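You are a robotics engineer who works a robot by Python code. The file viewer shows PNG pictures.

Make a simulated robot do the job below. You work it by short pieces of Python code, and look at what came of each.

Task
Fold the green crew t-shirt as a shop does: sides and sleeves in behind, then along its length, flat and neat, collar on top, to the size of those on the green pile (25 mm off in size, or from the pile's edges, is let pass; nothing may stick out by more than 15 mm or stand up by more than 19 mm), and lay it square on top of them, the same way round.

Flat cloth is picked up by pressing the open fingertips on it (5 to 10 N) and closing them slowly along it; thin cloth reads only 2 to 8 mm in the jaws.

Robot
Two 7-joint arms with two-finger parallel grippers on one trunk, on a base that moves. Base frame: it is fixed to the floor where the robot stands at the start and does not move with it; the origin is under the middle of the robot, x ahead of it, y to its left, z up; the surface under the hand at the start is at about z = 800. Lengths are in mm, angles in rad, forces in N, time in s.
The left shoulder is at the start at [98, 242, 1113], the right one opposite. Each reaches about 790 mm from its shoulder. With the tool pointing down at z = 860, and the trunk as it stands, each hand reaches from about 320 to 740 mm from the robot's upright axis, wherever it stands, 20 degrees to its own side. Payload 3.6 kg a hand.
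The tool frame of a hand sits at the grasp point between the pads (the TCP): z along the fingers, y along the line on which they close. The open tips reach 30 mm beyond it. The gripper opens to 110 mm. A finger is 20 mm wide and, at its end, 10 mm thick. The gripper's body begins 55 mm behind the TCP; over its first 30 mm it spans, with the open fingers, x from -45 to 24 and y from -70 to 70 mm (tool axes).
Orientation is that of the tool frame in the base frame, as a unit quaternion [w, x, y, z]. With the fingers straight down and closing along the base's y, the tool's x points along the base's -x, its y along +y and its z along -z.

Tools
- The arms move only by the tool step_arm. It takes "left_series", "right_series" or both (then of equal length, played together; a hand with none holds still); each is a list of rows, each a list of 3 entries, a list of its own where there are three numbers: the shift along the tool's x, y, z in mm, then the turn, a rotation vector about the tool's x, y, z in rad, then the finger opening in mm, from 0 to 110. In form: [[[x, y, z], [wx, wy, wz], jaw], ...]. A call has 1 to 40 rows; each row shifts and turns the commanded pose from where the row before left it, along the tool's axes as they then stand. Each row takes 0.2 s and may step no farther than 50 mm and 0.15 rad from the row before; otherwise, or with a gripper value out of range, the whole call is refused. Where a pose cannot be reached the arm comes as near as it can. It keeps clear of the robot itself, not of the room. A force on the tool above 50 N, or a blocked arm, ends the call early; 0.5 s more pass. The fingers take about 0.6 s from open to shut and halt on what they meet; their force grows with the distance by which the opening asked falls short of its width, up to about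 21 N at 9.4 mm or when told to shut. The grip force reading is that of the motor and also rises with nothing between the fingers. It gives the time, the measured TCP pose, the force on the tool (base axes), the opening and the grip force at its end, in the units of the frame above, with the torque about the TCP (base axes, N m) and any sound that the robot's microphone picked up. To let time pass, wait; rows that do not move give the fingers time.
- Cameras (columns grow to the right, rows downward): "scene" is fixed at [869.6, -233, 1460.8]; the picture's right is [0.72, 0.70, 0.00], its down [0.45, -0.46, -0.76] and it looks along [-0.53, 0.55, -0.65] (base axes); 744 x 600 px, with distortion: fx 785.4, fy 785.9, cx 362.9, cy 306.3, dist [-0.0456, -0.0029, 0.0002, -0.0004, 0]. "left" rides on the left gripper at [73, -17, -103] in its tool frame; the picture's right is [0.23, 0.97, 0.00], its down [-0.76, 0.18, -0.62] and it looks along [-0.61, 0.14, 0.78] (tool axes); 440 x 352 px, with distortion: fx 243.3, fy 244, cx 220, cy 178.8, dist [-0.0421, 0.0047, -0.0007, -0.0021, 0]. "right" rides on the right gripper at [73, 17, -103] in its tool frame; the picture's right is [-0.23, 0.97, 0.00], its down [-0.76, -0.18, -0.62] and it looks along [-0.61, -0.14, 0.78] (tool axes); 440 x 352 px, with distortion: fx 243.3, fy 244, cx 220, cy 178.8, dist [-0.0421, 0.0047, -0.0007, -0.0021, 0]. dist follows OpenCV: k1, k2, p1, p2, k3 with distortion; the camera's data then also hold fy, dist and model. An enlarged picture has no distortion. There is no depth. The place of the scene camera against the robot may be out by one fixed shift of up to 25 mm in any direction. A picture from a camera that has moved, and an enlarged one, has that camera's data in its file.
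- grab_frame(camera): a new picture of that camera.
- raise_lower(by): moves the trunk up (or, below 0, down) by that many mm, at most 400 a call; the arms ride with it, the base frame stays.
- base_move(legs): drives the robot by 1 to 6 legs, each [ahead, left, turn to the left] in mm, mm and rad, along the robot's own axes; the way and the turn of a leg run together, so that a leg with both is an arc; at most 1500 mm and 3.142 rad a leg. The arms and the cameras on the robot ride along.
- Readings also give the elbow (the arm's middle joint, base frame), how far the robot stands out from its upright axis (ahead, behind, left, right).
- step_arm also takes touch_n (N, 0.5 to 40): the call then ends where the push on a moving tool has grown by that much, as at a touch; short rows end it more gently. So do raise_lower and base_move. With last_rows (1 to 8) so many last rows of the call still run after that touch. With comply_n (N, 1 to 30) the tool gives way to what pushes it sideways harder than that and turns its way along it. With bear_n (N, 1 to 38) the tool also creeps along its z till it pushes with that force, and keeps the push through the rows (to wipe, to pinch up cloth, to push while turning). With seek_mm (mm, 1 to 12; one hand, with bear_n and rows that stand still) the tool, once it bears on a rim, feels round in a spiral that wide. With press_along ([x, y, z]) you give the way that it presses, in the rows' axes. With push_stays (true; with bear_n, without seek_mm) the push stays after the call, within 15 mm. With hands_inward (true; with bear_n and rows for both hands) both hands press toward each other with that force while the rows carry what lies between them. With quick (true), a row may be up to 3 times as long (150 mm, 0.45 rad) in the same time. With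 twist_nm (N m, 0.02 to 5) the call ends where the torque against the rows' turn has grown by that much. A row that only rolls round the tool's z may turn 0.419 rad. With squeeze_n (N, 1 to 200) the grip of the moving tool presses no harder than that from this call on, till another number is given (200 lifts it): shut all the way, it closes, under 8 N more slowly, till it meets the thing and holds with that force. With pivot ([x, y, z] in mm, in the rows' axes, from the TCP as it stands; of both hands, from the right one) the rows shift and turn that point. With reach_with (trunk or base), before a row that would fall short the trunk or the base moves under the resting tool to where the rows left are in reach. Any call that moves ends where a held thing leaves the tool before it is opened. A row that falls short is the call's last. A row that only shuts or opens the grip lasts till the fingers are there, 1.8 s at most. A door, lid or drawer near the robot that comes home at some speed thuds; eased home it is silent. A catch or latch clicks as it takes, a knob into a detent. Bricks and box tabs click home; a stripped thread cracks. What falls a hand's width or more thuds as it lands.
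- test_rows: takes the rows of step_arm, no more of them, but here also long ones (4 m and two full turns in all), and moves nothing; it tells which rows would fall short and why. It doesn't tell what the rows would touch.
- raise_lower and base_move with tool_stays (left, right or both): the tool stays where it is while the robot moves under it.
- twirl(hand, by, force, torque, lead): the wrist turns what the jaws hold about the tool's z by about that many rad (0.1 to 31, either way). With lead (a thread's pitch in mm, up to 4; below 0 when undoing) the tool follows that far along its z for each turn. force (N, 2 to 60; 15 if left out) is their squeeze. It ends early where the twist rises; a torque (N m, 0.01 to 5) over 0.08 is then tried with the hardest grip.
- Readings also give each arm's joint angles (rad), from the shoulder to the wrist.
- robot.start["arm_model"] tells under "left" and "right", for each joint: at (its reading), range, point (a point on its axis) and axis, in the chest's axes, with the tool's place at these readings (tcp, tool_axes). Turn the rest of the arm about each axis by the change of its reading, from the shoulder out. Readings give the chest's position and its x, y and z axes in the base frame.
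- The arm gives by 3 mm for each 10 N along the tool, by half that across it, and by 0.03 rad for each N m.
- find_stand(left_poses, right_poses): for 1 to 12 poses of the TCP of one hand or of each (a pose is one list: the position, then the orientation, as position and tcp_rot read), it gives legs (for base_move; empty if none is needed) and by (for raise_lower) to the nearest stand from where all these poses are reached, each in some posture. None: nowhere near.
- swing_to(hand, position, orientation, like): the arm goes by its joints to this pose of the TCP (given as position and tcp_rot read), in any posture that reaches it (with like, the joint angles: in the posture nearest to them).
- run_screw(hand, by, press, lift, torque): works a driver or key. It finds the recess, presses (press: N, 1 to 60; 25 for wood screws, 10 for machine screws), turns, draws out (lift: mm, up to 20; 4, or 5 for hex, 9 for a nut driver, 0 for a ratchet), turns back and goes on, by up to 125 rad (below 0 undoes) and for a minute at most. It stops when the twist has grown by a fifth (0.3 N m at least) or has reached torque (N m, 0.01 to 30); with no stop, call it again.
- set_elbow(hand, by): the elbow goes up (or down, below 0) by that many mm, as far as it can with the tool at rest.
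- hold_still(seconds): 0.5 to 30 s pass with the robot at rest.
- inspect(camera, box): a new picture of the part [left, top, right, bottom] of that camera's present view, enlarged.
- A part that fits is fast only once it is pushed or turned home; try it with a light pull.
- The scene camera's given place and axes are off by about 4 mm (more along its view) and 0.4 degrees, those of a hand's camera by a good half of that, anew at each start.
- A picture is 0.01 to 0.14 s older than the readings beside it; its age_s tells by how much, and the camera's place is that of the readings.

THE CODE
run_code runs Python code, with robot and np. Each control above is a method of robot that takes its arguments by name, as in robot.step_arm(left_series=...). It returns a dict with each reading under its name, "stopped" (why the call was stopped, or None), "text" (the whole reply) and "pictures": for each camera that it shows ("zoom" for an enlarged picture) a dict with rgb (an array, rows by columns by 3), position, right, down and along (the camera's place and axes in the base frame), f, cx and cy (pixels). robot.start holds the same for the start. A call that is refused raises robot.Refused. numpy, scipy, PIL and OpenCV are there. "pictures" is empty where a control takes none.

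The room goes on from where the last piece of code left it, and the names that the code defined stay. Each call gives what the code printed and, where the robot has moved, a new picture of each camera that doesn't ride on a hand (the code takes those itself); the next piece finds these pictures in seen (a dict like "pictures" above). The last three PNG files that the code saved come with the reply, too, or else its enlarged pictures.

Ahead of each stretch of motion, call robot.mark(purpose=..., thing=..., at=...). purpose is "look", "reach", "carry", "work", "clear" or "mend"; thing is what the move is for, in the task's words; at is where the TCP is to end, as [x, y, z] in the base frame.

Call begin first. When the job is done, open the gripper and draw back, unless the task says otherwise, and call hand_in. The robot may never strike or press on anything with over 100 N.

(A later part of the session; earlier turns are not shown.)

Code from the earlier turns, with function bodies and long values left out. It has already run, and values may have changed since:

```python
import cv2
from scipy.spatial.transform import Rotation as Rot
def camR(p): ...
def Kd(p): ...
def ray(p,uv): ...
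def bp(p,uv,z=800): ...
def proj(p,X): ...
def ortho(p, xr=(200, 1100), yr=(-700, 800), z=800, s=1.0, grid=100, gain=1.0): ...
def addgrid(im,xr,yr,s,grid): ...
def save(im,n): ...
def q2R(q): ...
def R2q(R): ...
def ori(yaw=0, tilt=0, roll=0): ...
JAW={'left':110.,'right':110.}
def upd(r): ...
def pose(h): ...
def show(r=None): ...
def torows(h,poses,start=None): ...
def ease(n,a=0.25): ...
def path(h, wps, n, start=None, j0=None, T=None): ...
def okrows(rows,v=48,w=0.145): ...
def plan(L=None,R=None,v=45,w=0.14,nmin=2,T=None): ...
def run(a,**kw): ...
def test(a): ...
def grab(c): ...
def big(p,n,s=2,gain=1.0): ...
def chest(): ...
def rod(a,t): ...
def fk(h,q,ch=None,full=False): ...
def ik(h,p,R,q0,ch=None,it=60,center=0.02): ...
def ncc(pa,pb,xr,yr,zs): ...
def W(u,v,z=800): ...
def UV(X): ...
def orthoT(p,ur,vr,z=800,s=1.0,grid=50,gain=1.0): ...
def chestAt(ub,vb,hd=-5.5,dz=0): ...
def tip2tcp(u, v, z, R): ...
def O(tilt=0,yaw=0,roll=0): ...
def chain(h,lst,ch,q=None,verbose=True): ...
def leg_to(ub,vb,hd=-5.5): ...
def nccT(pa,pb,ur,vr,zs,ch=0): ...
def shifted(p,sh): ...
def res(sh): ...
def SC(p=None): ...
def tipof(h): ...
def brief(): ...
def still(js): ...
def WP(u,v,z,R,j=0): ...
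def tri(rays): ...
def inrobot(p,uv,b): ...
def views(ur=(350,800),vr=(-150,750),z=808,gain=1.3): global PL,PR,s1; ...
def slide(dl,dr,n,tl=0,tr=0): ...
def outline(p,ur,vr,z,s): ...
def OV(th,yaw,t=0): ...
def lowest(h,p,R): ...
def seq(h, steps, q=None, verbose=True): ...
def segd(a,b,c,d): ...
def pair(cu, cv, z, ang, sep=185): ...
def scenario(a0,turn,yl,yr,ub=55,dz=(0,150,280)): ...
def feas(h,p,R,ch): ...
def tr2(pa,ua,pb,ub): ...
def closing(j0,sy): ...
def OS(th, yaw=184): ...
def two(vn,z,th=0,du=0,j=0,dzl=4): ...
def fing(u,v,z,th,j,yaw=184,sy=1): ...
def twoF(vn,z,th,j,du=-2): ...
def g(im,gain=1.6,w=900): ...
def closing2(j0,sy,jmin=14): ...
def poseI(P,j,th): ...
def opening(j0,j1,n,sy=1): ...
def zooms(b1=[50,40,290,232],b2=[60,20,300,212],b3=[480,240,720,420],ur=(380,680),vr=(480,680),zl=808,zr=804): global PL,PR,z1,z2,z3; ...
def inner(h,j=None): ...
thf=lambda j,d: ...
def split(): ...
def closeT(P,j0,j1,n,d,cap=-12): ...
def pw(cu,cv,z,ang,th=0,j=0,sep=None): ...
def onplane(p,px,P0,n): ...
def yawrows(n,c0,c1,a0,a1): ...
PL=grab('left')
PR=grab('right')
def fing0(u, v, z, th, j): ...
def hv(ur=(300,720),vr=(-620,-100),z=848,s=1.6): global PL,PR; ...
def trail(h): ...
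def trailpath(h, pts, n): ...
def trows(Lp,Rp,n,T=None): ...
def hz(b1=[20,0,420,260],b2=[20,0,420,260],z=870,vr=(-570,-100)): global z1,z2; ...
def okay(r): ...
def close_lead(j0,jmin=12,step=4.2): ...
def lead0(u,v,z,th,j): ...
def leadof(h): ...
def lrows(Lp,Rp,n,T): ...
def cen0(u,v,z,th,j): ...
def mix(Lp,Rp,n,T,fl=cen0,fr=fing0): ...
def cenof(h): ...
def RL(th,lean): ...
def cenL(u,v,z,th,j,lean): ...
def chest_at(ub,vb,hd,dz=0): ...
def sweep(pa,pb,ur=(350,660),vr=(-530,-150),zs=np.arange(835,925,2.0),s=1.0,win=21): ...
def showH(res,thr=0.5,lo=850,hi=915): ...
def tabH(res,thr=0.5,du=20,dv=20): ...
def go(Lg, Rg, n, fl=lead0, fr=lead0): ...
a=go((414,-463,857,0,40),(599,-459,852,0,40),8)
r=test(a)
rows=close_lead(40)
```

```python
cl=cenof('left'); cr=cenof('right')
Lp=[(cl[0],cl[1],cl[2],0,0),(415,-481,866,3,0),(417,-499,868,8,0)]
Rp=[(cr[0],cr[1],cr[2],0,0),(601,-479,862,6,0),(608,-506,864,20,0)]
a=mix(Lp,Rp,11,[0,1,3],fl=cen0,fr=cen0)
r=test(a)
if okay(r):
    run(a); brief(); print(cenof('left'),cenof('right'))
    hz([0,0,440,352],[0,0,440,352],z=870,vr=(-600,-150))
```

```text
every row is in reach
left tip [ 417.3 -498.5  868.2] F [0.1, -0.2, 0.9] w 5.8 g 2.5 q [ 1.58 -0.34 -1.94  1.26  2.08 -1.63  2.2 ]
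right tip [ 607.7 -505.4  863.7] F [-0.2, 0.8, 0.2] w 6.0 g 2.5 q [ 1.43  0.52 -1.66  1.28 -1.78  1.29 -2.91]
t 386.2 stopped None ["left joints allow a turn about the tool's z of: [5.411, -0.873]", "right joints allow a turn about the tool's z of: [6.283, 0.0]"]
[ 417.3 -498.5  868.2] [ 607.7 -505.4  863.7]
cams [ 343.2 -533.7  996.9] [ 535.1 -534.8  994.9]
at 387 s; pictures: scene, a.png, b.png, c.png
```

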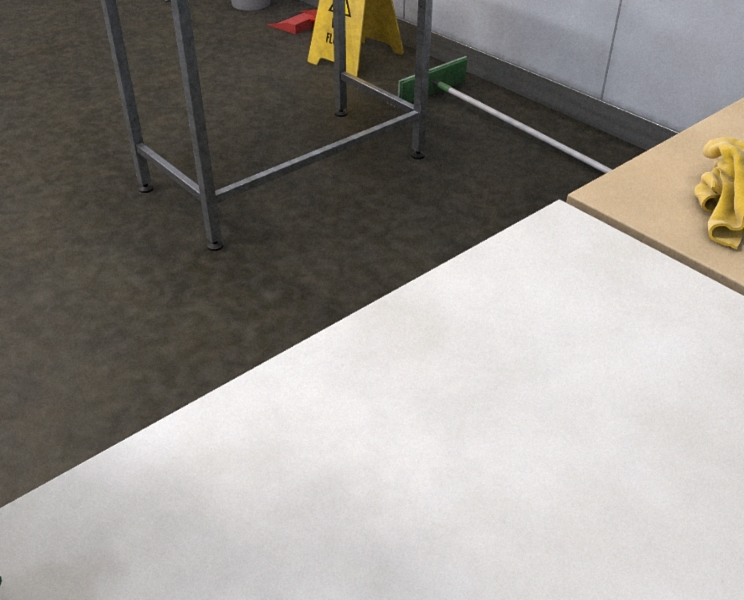

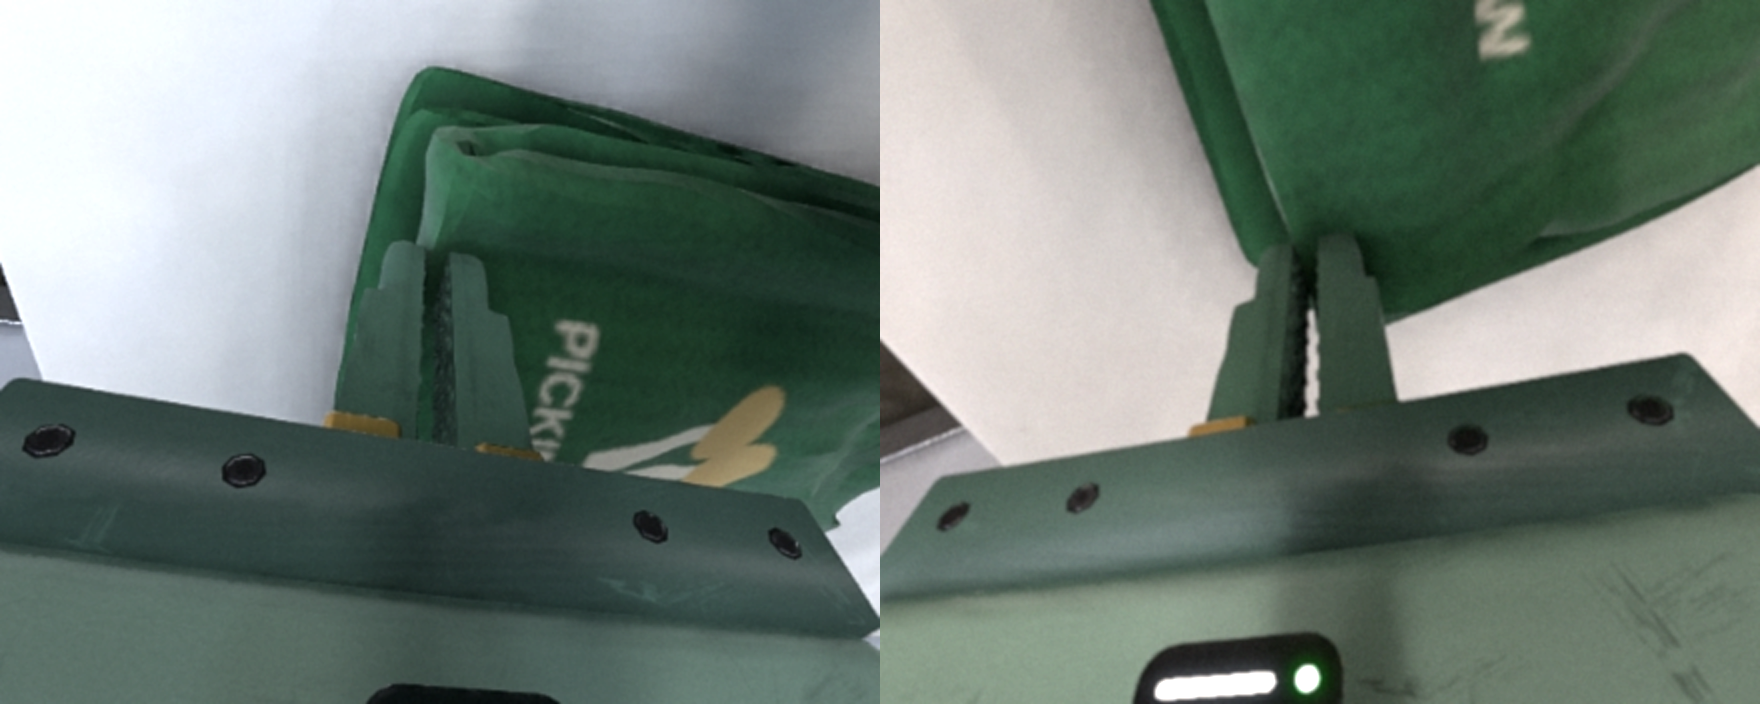

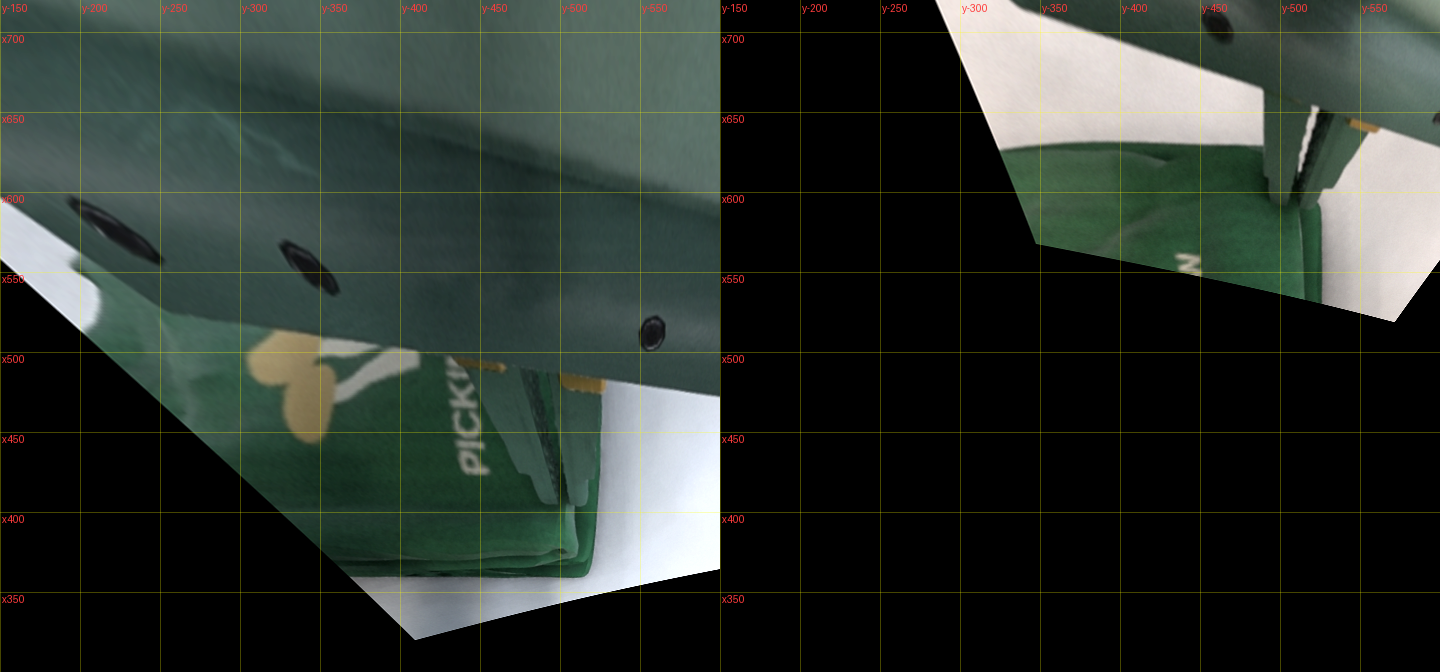

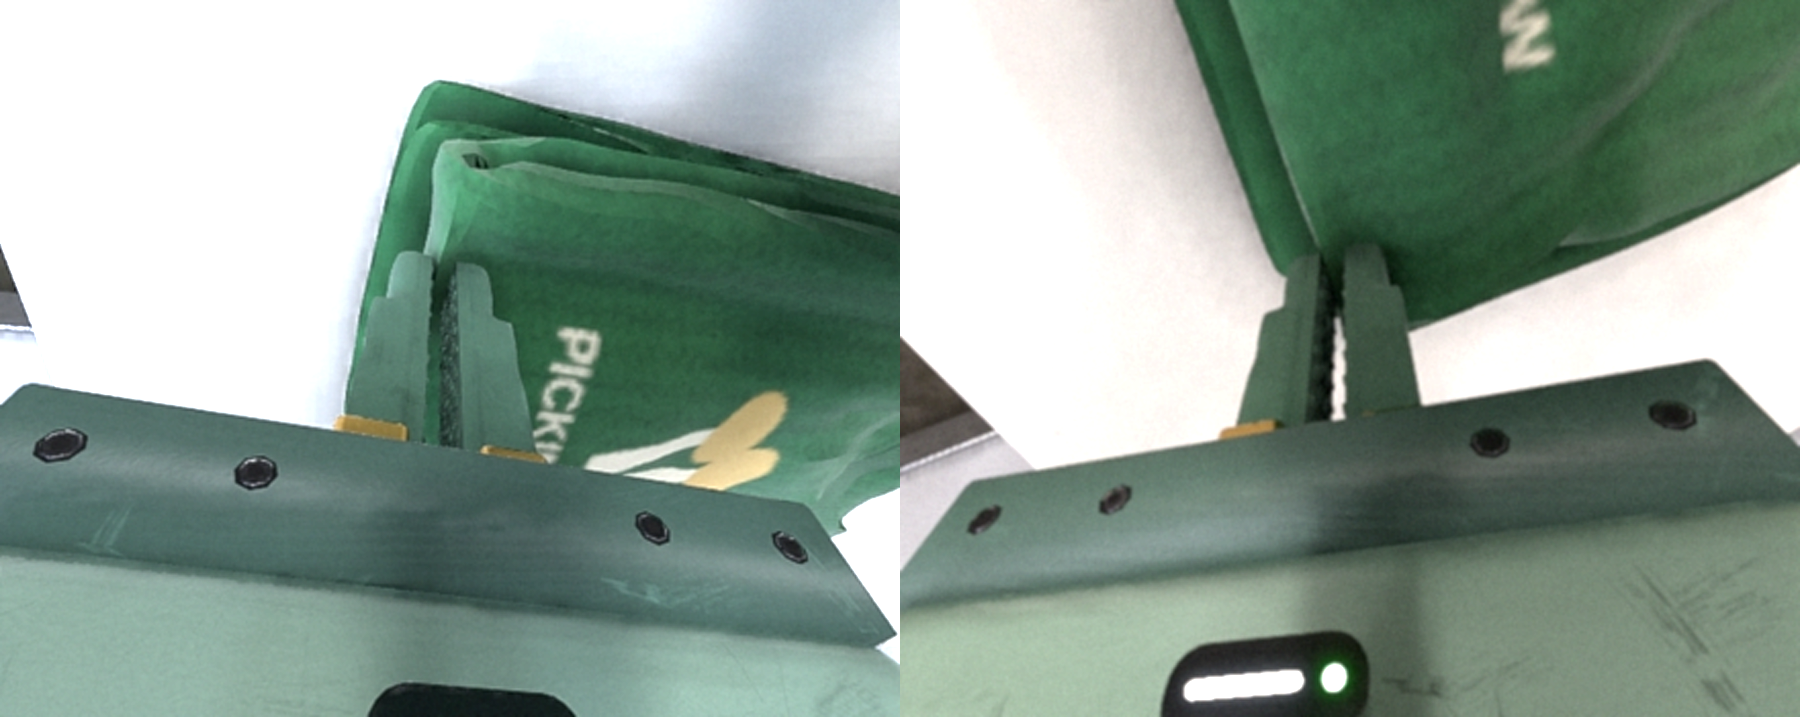

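```python
sc=seen['scene']
print([UV(x) for x in bp(sc,[[18,568],[1,579]],858)])
zs=robot.inspect(camera='scene',box=[0,500,124,600])['pictures']['zoom']
zl=robot.inspect(camera='left',box=[290,150,440,270])['pictures']['zoom']
zr=robot.inspect(camera='right',box=[240,0,440,160])['pictures']['zoom']
save(g(zs['rgb'],1.3),'a.png'); save(g(zl['rgb'],1.9),'b.png'); save(g(zr['rgb'],1.9),'c.png')
```

```text
[array([ 417.6, -138.4,  858. ]), array([ 418.5, -153.9,  858. ])]
at 387 s; pictures: a.png, b.png, c.png
```

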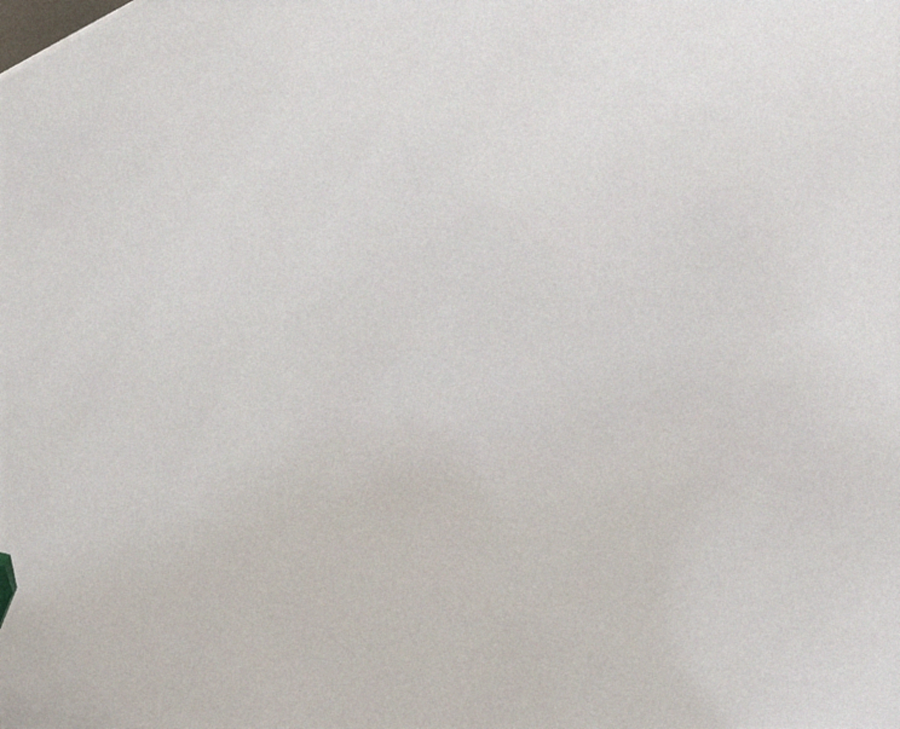

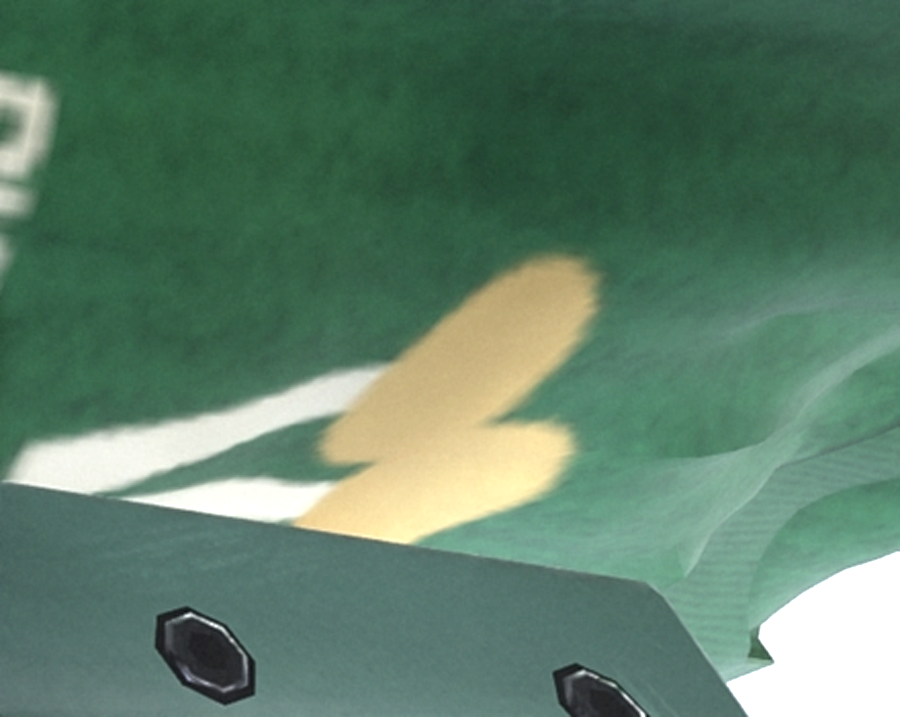

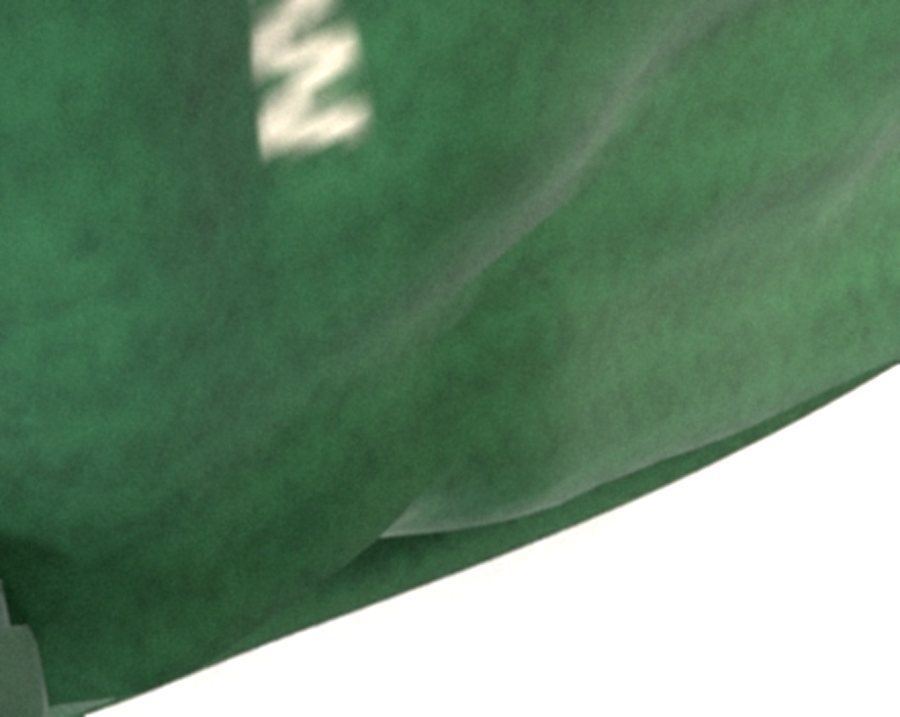

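```python
cl=cenof('left'); cr=cenof('right')
Lp=[(cl[0],cl[1],cl[2],8,0),(418,-503,863,6,0)]
Rp=[(cr[0],cr[1],cr[2],20,0),(610,-513,858,20,0)]
a=mix(Lp,Rp,5,[0,1],fl=cen0,fr=cen0)
r=test(a)
if okay(r):
    run(a); brief()
    l=leadof('left'); rr=leadof('right'); print(l,rr,cenof('left'),cenof('right'))
    Lp=[(418,-495,864,6,6),(418,-496,864,4,22),(418,-501,872,0,34),(418,-505,895,-4,42),(416,-470,980,-2,60),(415,-400,1075,0,70)]
    Rp=[(610,-505.5,861,20,6),(610,-506,861,19,22),(610,-511,869,17,34),(609,-515,892,13,42),(602,-475,970,5,60),(596,-400,1060,0,70)]
    a=lrows(Lp,Rp,22,[0,2.5,4.5,6.5,10,14])
    r=test(a)
    for h in ('left','right'):
        print(np.round([np.linalg.norm(x[0]) for x in a[h+'_series']],0), np.round([np.linalg.norm(x[1]) for x in a[h+'_series']],2), np.round([x[2] for x in a[h+'_series']]))
    if okay(r):
        robot.mark(purpose='clear',thing='green crew t-shirt',at=[float(x) for x in lead0(415,-400,1075,0,70)[0]])
        run(a); brief()
    hz([0,0,440,352],[0,0,440,352],z=870,vr=(-570,-100))
```

```text
every row is in reach
left tip [ 417.3 -503.1  862.8] F [0.5, 0.1, 1.1] w 5.8 g 2.8 q [ 1.56 -0.32 -1.93  1.28  2.03 -1.58  2.18]
right tip [ 610.4 -513.6  857.6] F [-0.9, 1.0, 0.1] w 6.0 g 2.7 q [ 1.42  0.52 -1.66  1.25 -1.78  1.29 -2.94]
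t 388.1 stopped None ["left joints allow a turn about the tool's z of: [5.236, -0.873]", "right joints allow a turn about the tool's z of: [6.283, 0.0]"]
[ 417.4 -495.3  863.6] [ 610.3 -506.1  860.3] [ 417.4 -503.1  862.8] [ 610.3 -513.6  857.6]
every row is in reach
[ 1.  1.  1.  2.  2.  3.  5.  6.  9. 11. 13. 18. 22. 23. 22. 21. 22. 19.
 17. 13. 10.  7.] [0.01 0.   0.01 0.01 0.01 0.02 0.03 0.03 0.04 0.03 0.   0.01 0.01 0.01
 0.01 0.01 0.01 0.01 0.   0.   0.   0.  ] [ 7. 10. 13. 16. 20. 25. 30. 35. 38. 41. 44. 49. 53. 58. 61. 63. 65. 67.
 68. 69. 70. 70.]
[ 1.  1.  1.  2.  2.  3.  5.  6.  8. 11. 13. 18. 22. 23. 22. 22. 22. 20.
 17. 14. 11.  7.] [0.   0.   0.   0.   0.01 0.01 0.01 0.02 0.03 0.03 0.03 0.03 0.03 0.03
 0.03 0.02 0.02 0.02 0.01 0.01 0.   0.  ] [ 7. 10. 13. 16. 20. 25. 30. 35. 38. 41. 44. 49. 53. 58. 61. 63. 65. 67.
 68. 69. 70. 70.]
left tip [ 416.  -441.1 1075.2] F [0.5, 0.0, 0.8] w 70.3 g 0.1 q [ 2.03  0.01 -1.66  1.74  2.43 -1.72  2.3 ]
right tip [ 596.1 -439.  1060. ] F [0.2, 0.0, 0.4] w 71.0 g 0.0 q [ 1.93  0.26 -1.75  1.35 -1.89  1.82 -2.72]
t 393.3 stopped None ["left joints allow a turn about the tool's z of: [6.109, -1.222]", "right joints allow a turn about the tool's z of: [6.109, -0.175]"]
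cams [ 342.4 -457.5 1207.9] [ 523.  -420.9 1192.8]
at 393 s; pictures: scene, a.png, b.png, c.png
```

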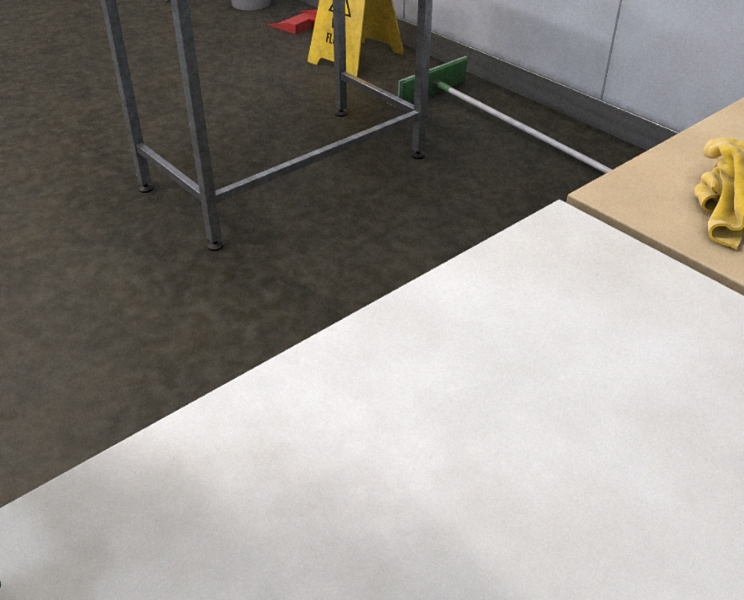

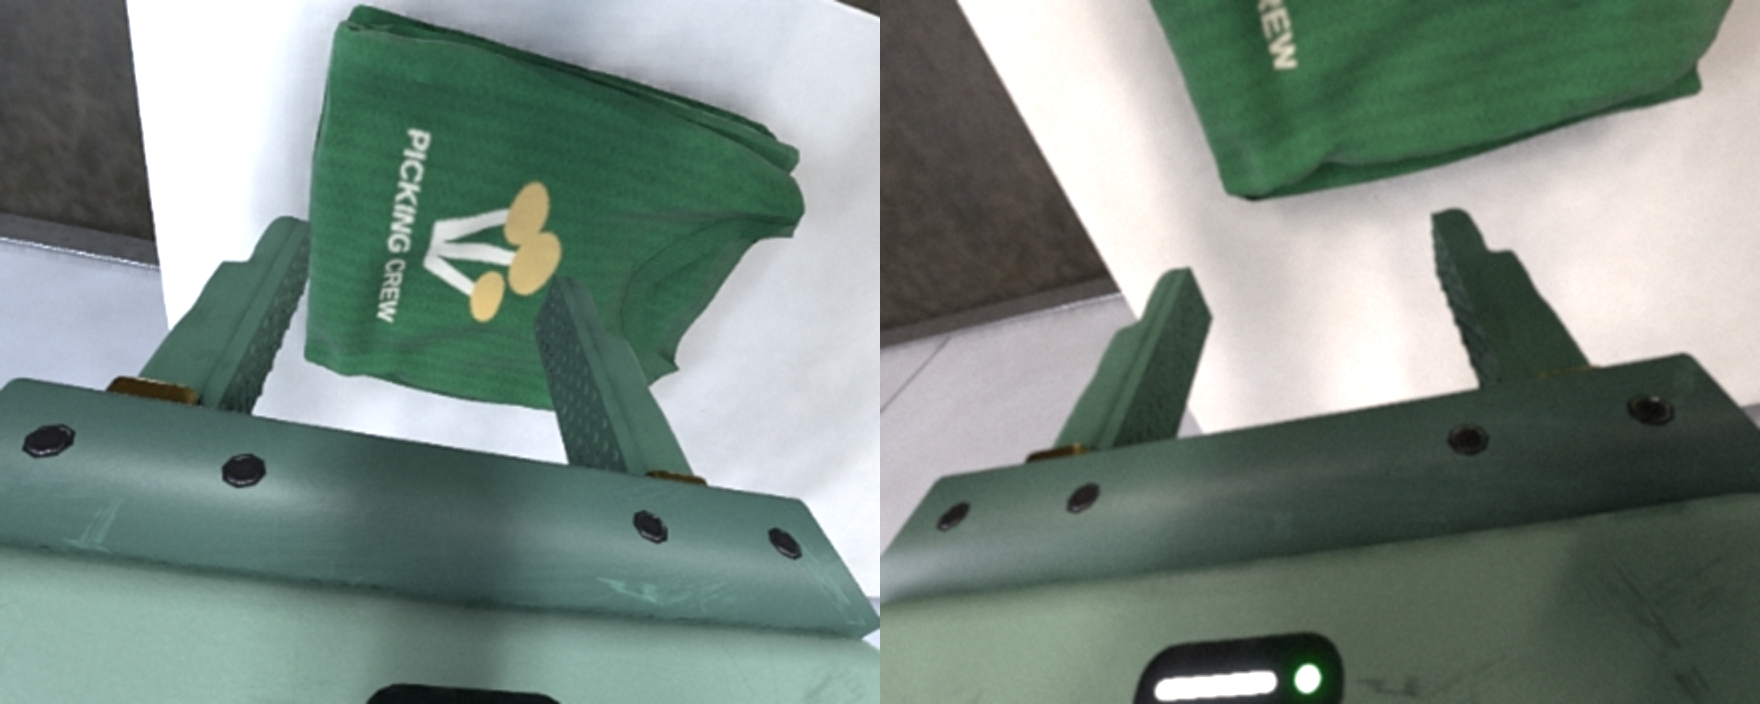

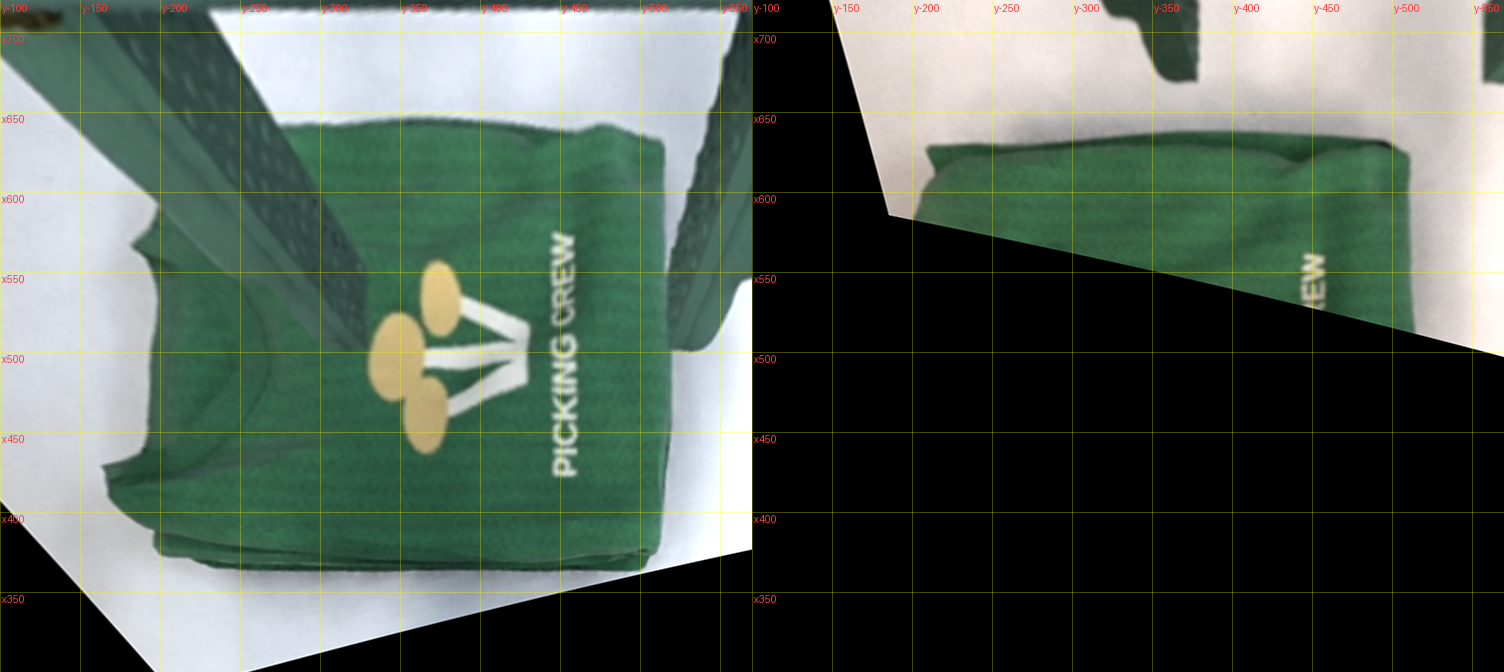

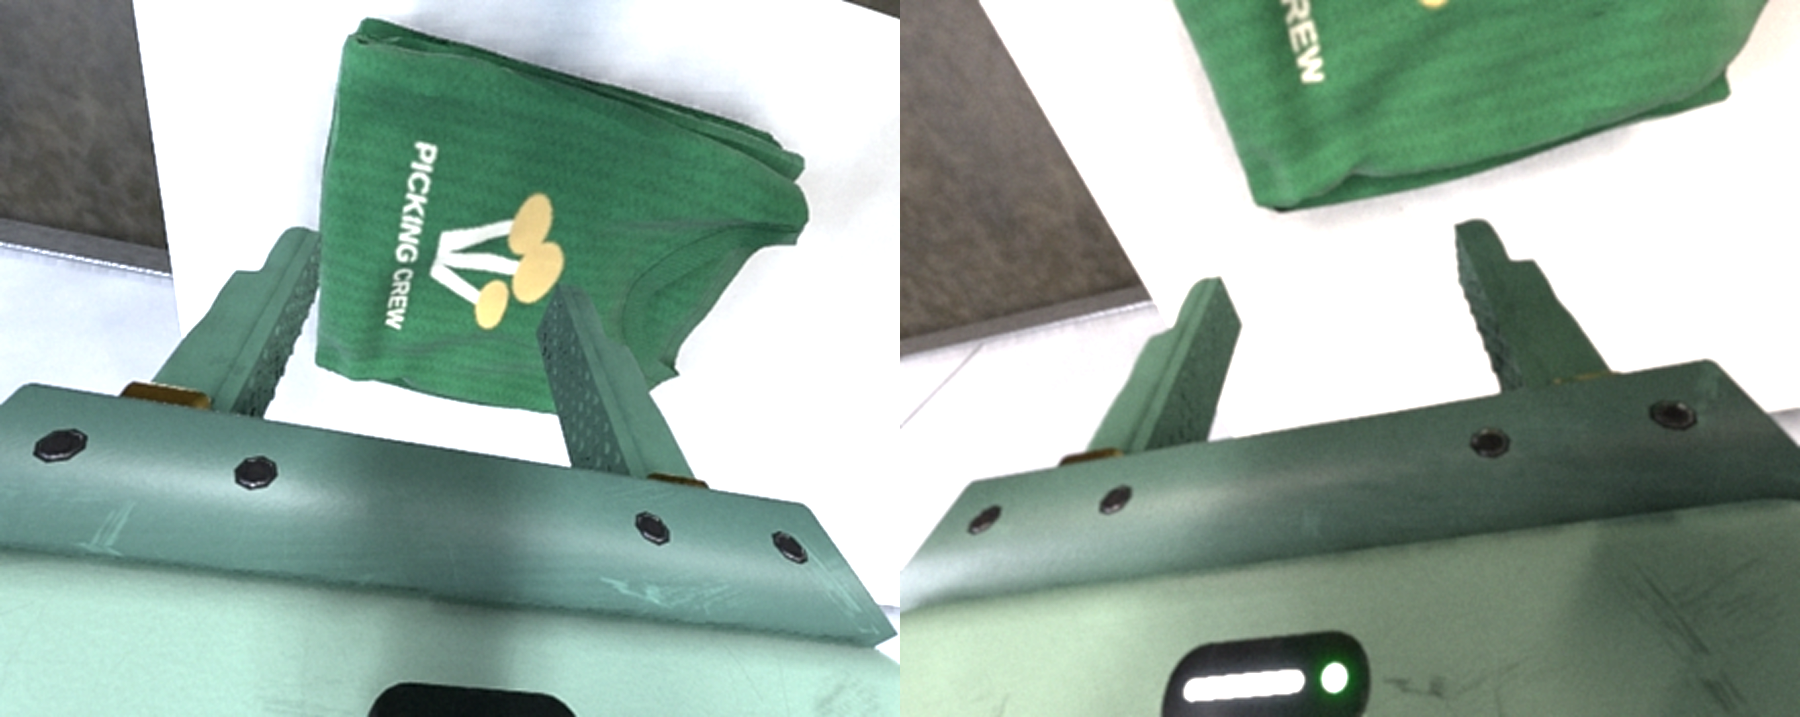

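```python
P3L,P3R=PL,PR
def Z(cam,box): return robot.inspect(camera=cam,box=box)['pictures']['zoom']
A3=[Z('left',b) for b in ([140,0,410,216],[145,0,285,112],[145,95,285,207],[270,30,410,142],[250,100,390,212])]
B3=[Z('right',b) for b in ([125,0,435,150],[130,0,280,120],[280,0,430,120])]
save(g(A3[0]['rgb'],1.7),'a.png'); save(np.hstack([g(A3[3]['rgb'],1.8),g(A3[1]['rgb'],1.8)]),'b.png'); save(np.hstack([g(B3[1]['rgb'],1.6),g(B3[2]['rgb'],1.6)]),'c.png')
tabH(sweep(A3[0],B3[0],ur=(500,660)),thr=0.45,du=10)
```

```text
-160  -180  -200  -220  -240  -260  -280  -300  -320  -340  -360  -380  -400  -420  -440  -460  -480  -500  -520
 650     .     .     .     .     .     .     .   887   887   887   887   887   885   881   879   879   885   881   915
 640     .     .     .     .     .     .     .   891   887   889   887   887   885   881   877   879   885   881   909
 630     .     .     .     .     .     .     .   891   887   889   889   889   887   883     .   879   885   883   917
 620     .     .     .     .     .     .     .   891   887   889   889   891   891   891   893   881   885   883   835
 610     .     .     .     .     .     .     .   891   889   889   891   893   893   893   893     .   837   835   835
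 600     .     .     .     .   923     .     .     .   865   889   893   893   895   895   893   893   859   853   835
 590     .     .     .     .     .     .     .     .   889   889   891   893   893   893   895   893   881   855   841
 580     .     .     .     .     .     .     .     .     .   889   893   893   893   893   895   895   881     .     .
 570     .     .     .     .     .     .     .     .     .   891   893   893   891   895   895   893   851     .     .
 560     .     .     .     .     .     .     .     .     .   893   891   893   893   897   877   851   851     .     .
 550     .     .     .     .     .     .     .     .     .   893   893   895   895   895   853   853   875   871     .
 540     .     .     .     .     .     .     .     .     .     .     .   895   895     .   863   865   875   843     .
 530     .     .     .     .     .     .     .     .     .     .     .     .     .     .   863   875   875   841     .
 520     .     .     .     .     .     .     .     .     .     .     .     .     .     .     .     .   875   841     .
 510     .     .     .     .     .     .     .     .     .     .     .     .     .     .     .     .     .     .   835
at 393 s; pictures: a.png, b.png, c.png
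```

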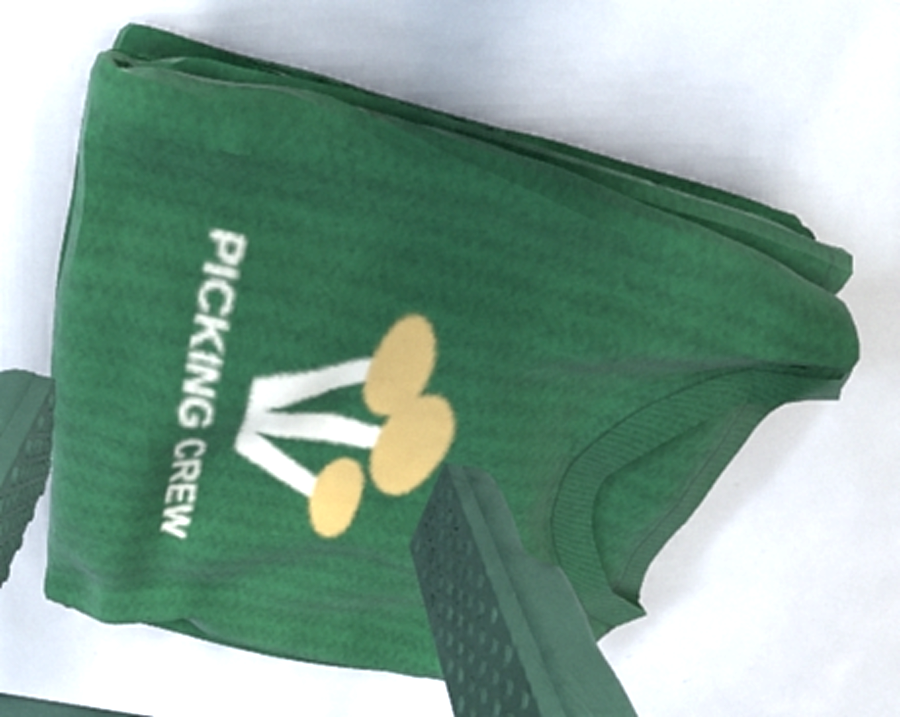

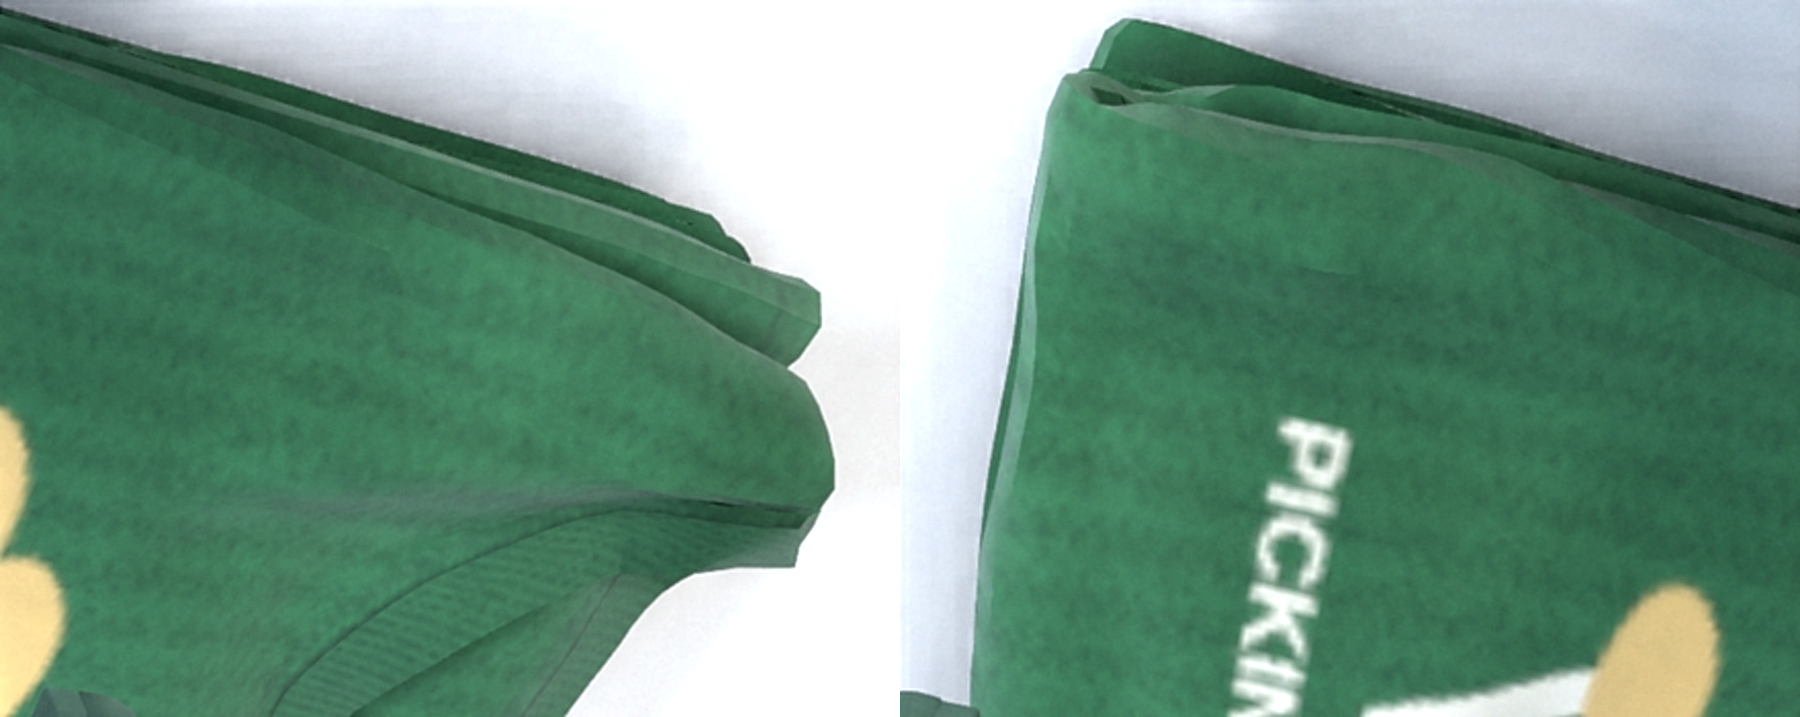

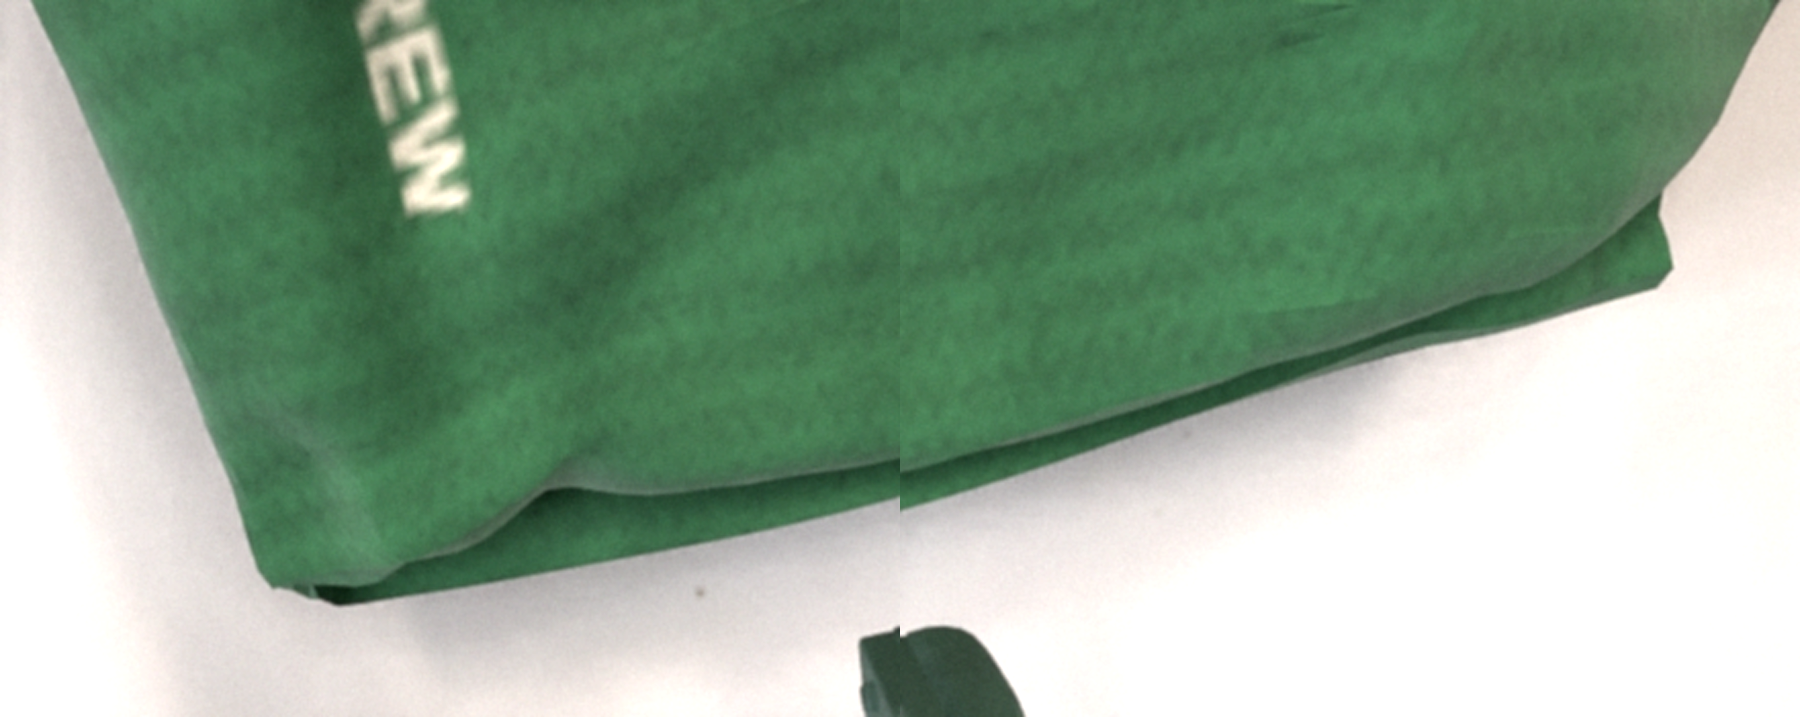

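```python
a=go((412,-265,1065,0,100),None,9,fl=cen0)
r=test(a)
if okay(r):
    robot.mark(purpose='look',thing='green crew t-shirt',at=[float(x) for x in cen0(412,-265,1065,0,100)[0]])
    run(a); brief()
    P4L=grab('left')
    A4=[Z('left',b) for b in ([20,0,290,216],[150,0,290,112],[130,95,270,207],[20,0,160,112],[30,90,170,202])]
    save(g(cv2.resize(P4L['rgb'],None,fx=2,fy=2,interpolation=cv2.INTER_CUBIC),1.5) if False else np.clip(cv2.resize(P4L['rgb'],None,fx=2,fy=2,interpolation=cv2.INTER_CUBIC)*1.35,0,255).astype(np.uint8),'a.png')
    save(np.hstack([g(A4[1]['rgb'],1.8),g(A4[2]['rgb'],1.8)]),'b.png')
    save(orthoT(P4L,(300,720),(-570,-100),872,2,25,1.5),'c.png')
```

```text
every row is in reach
left tip [ 412.  -264.7 1065.4] F [0.0, -0.1, 0.9] w 101.0 g 0.1 q [ 2.03  0.58 -1.7   2.26  2.37 -1.74  2.26]
right tip [ 595.6 -439.3 1060.1] F [0.0, -0.1, 0.4] w 71.0 g 0.1 q [ 1.92  0.26 -1.76  1.36 -1.9   1.82 -2.72]
t 395.8 stopped None ["left joints allow a turn about the tool's z of: [5.934, -1.745]"]
at 396 s; pictures: scene, a.png, b.png, c.png
```

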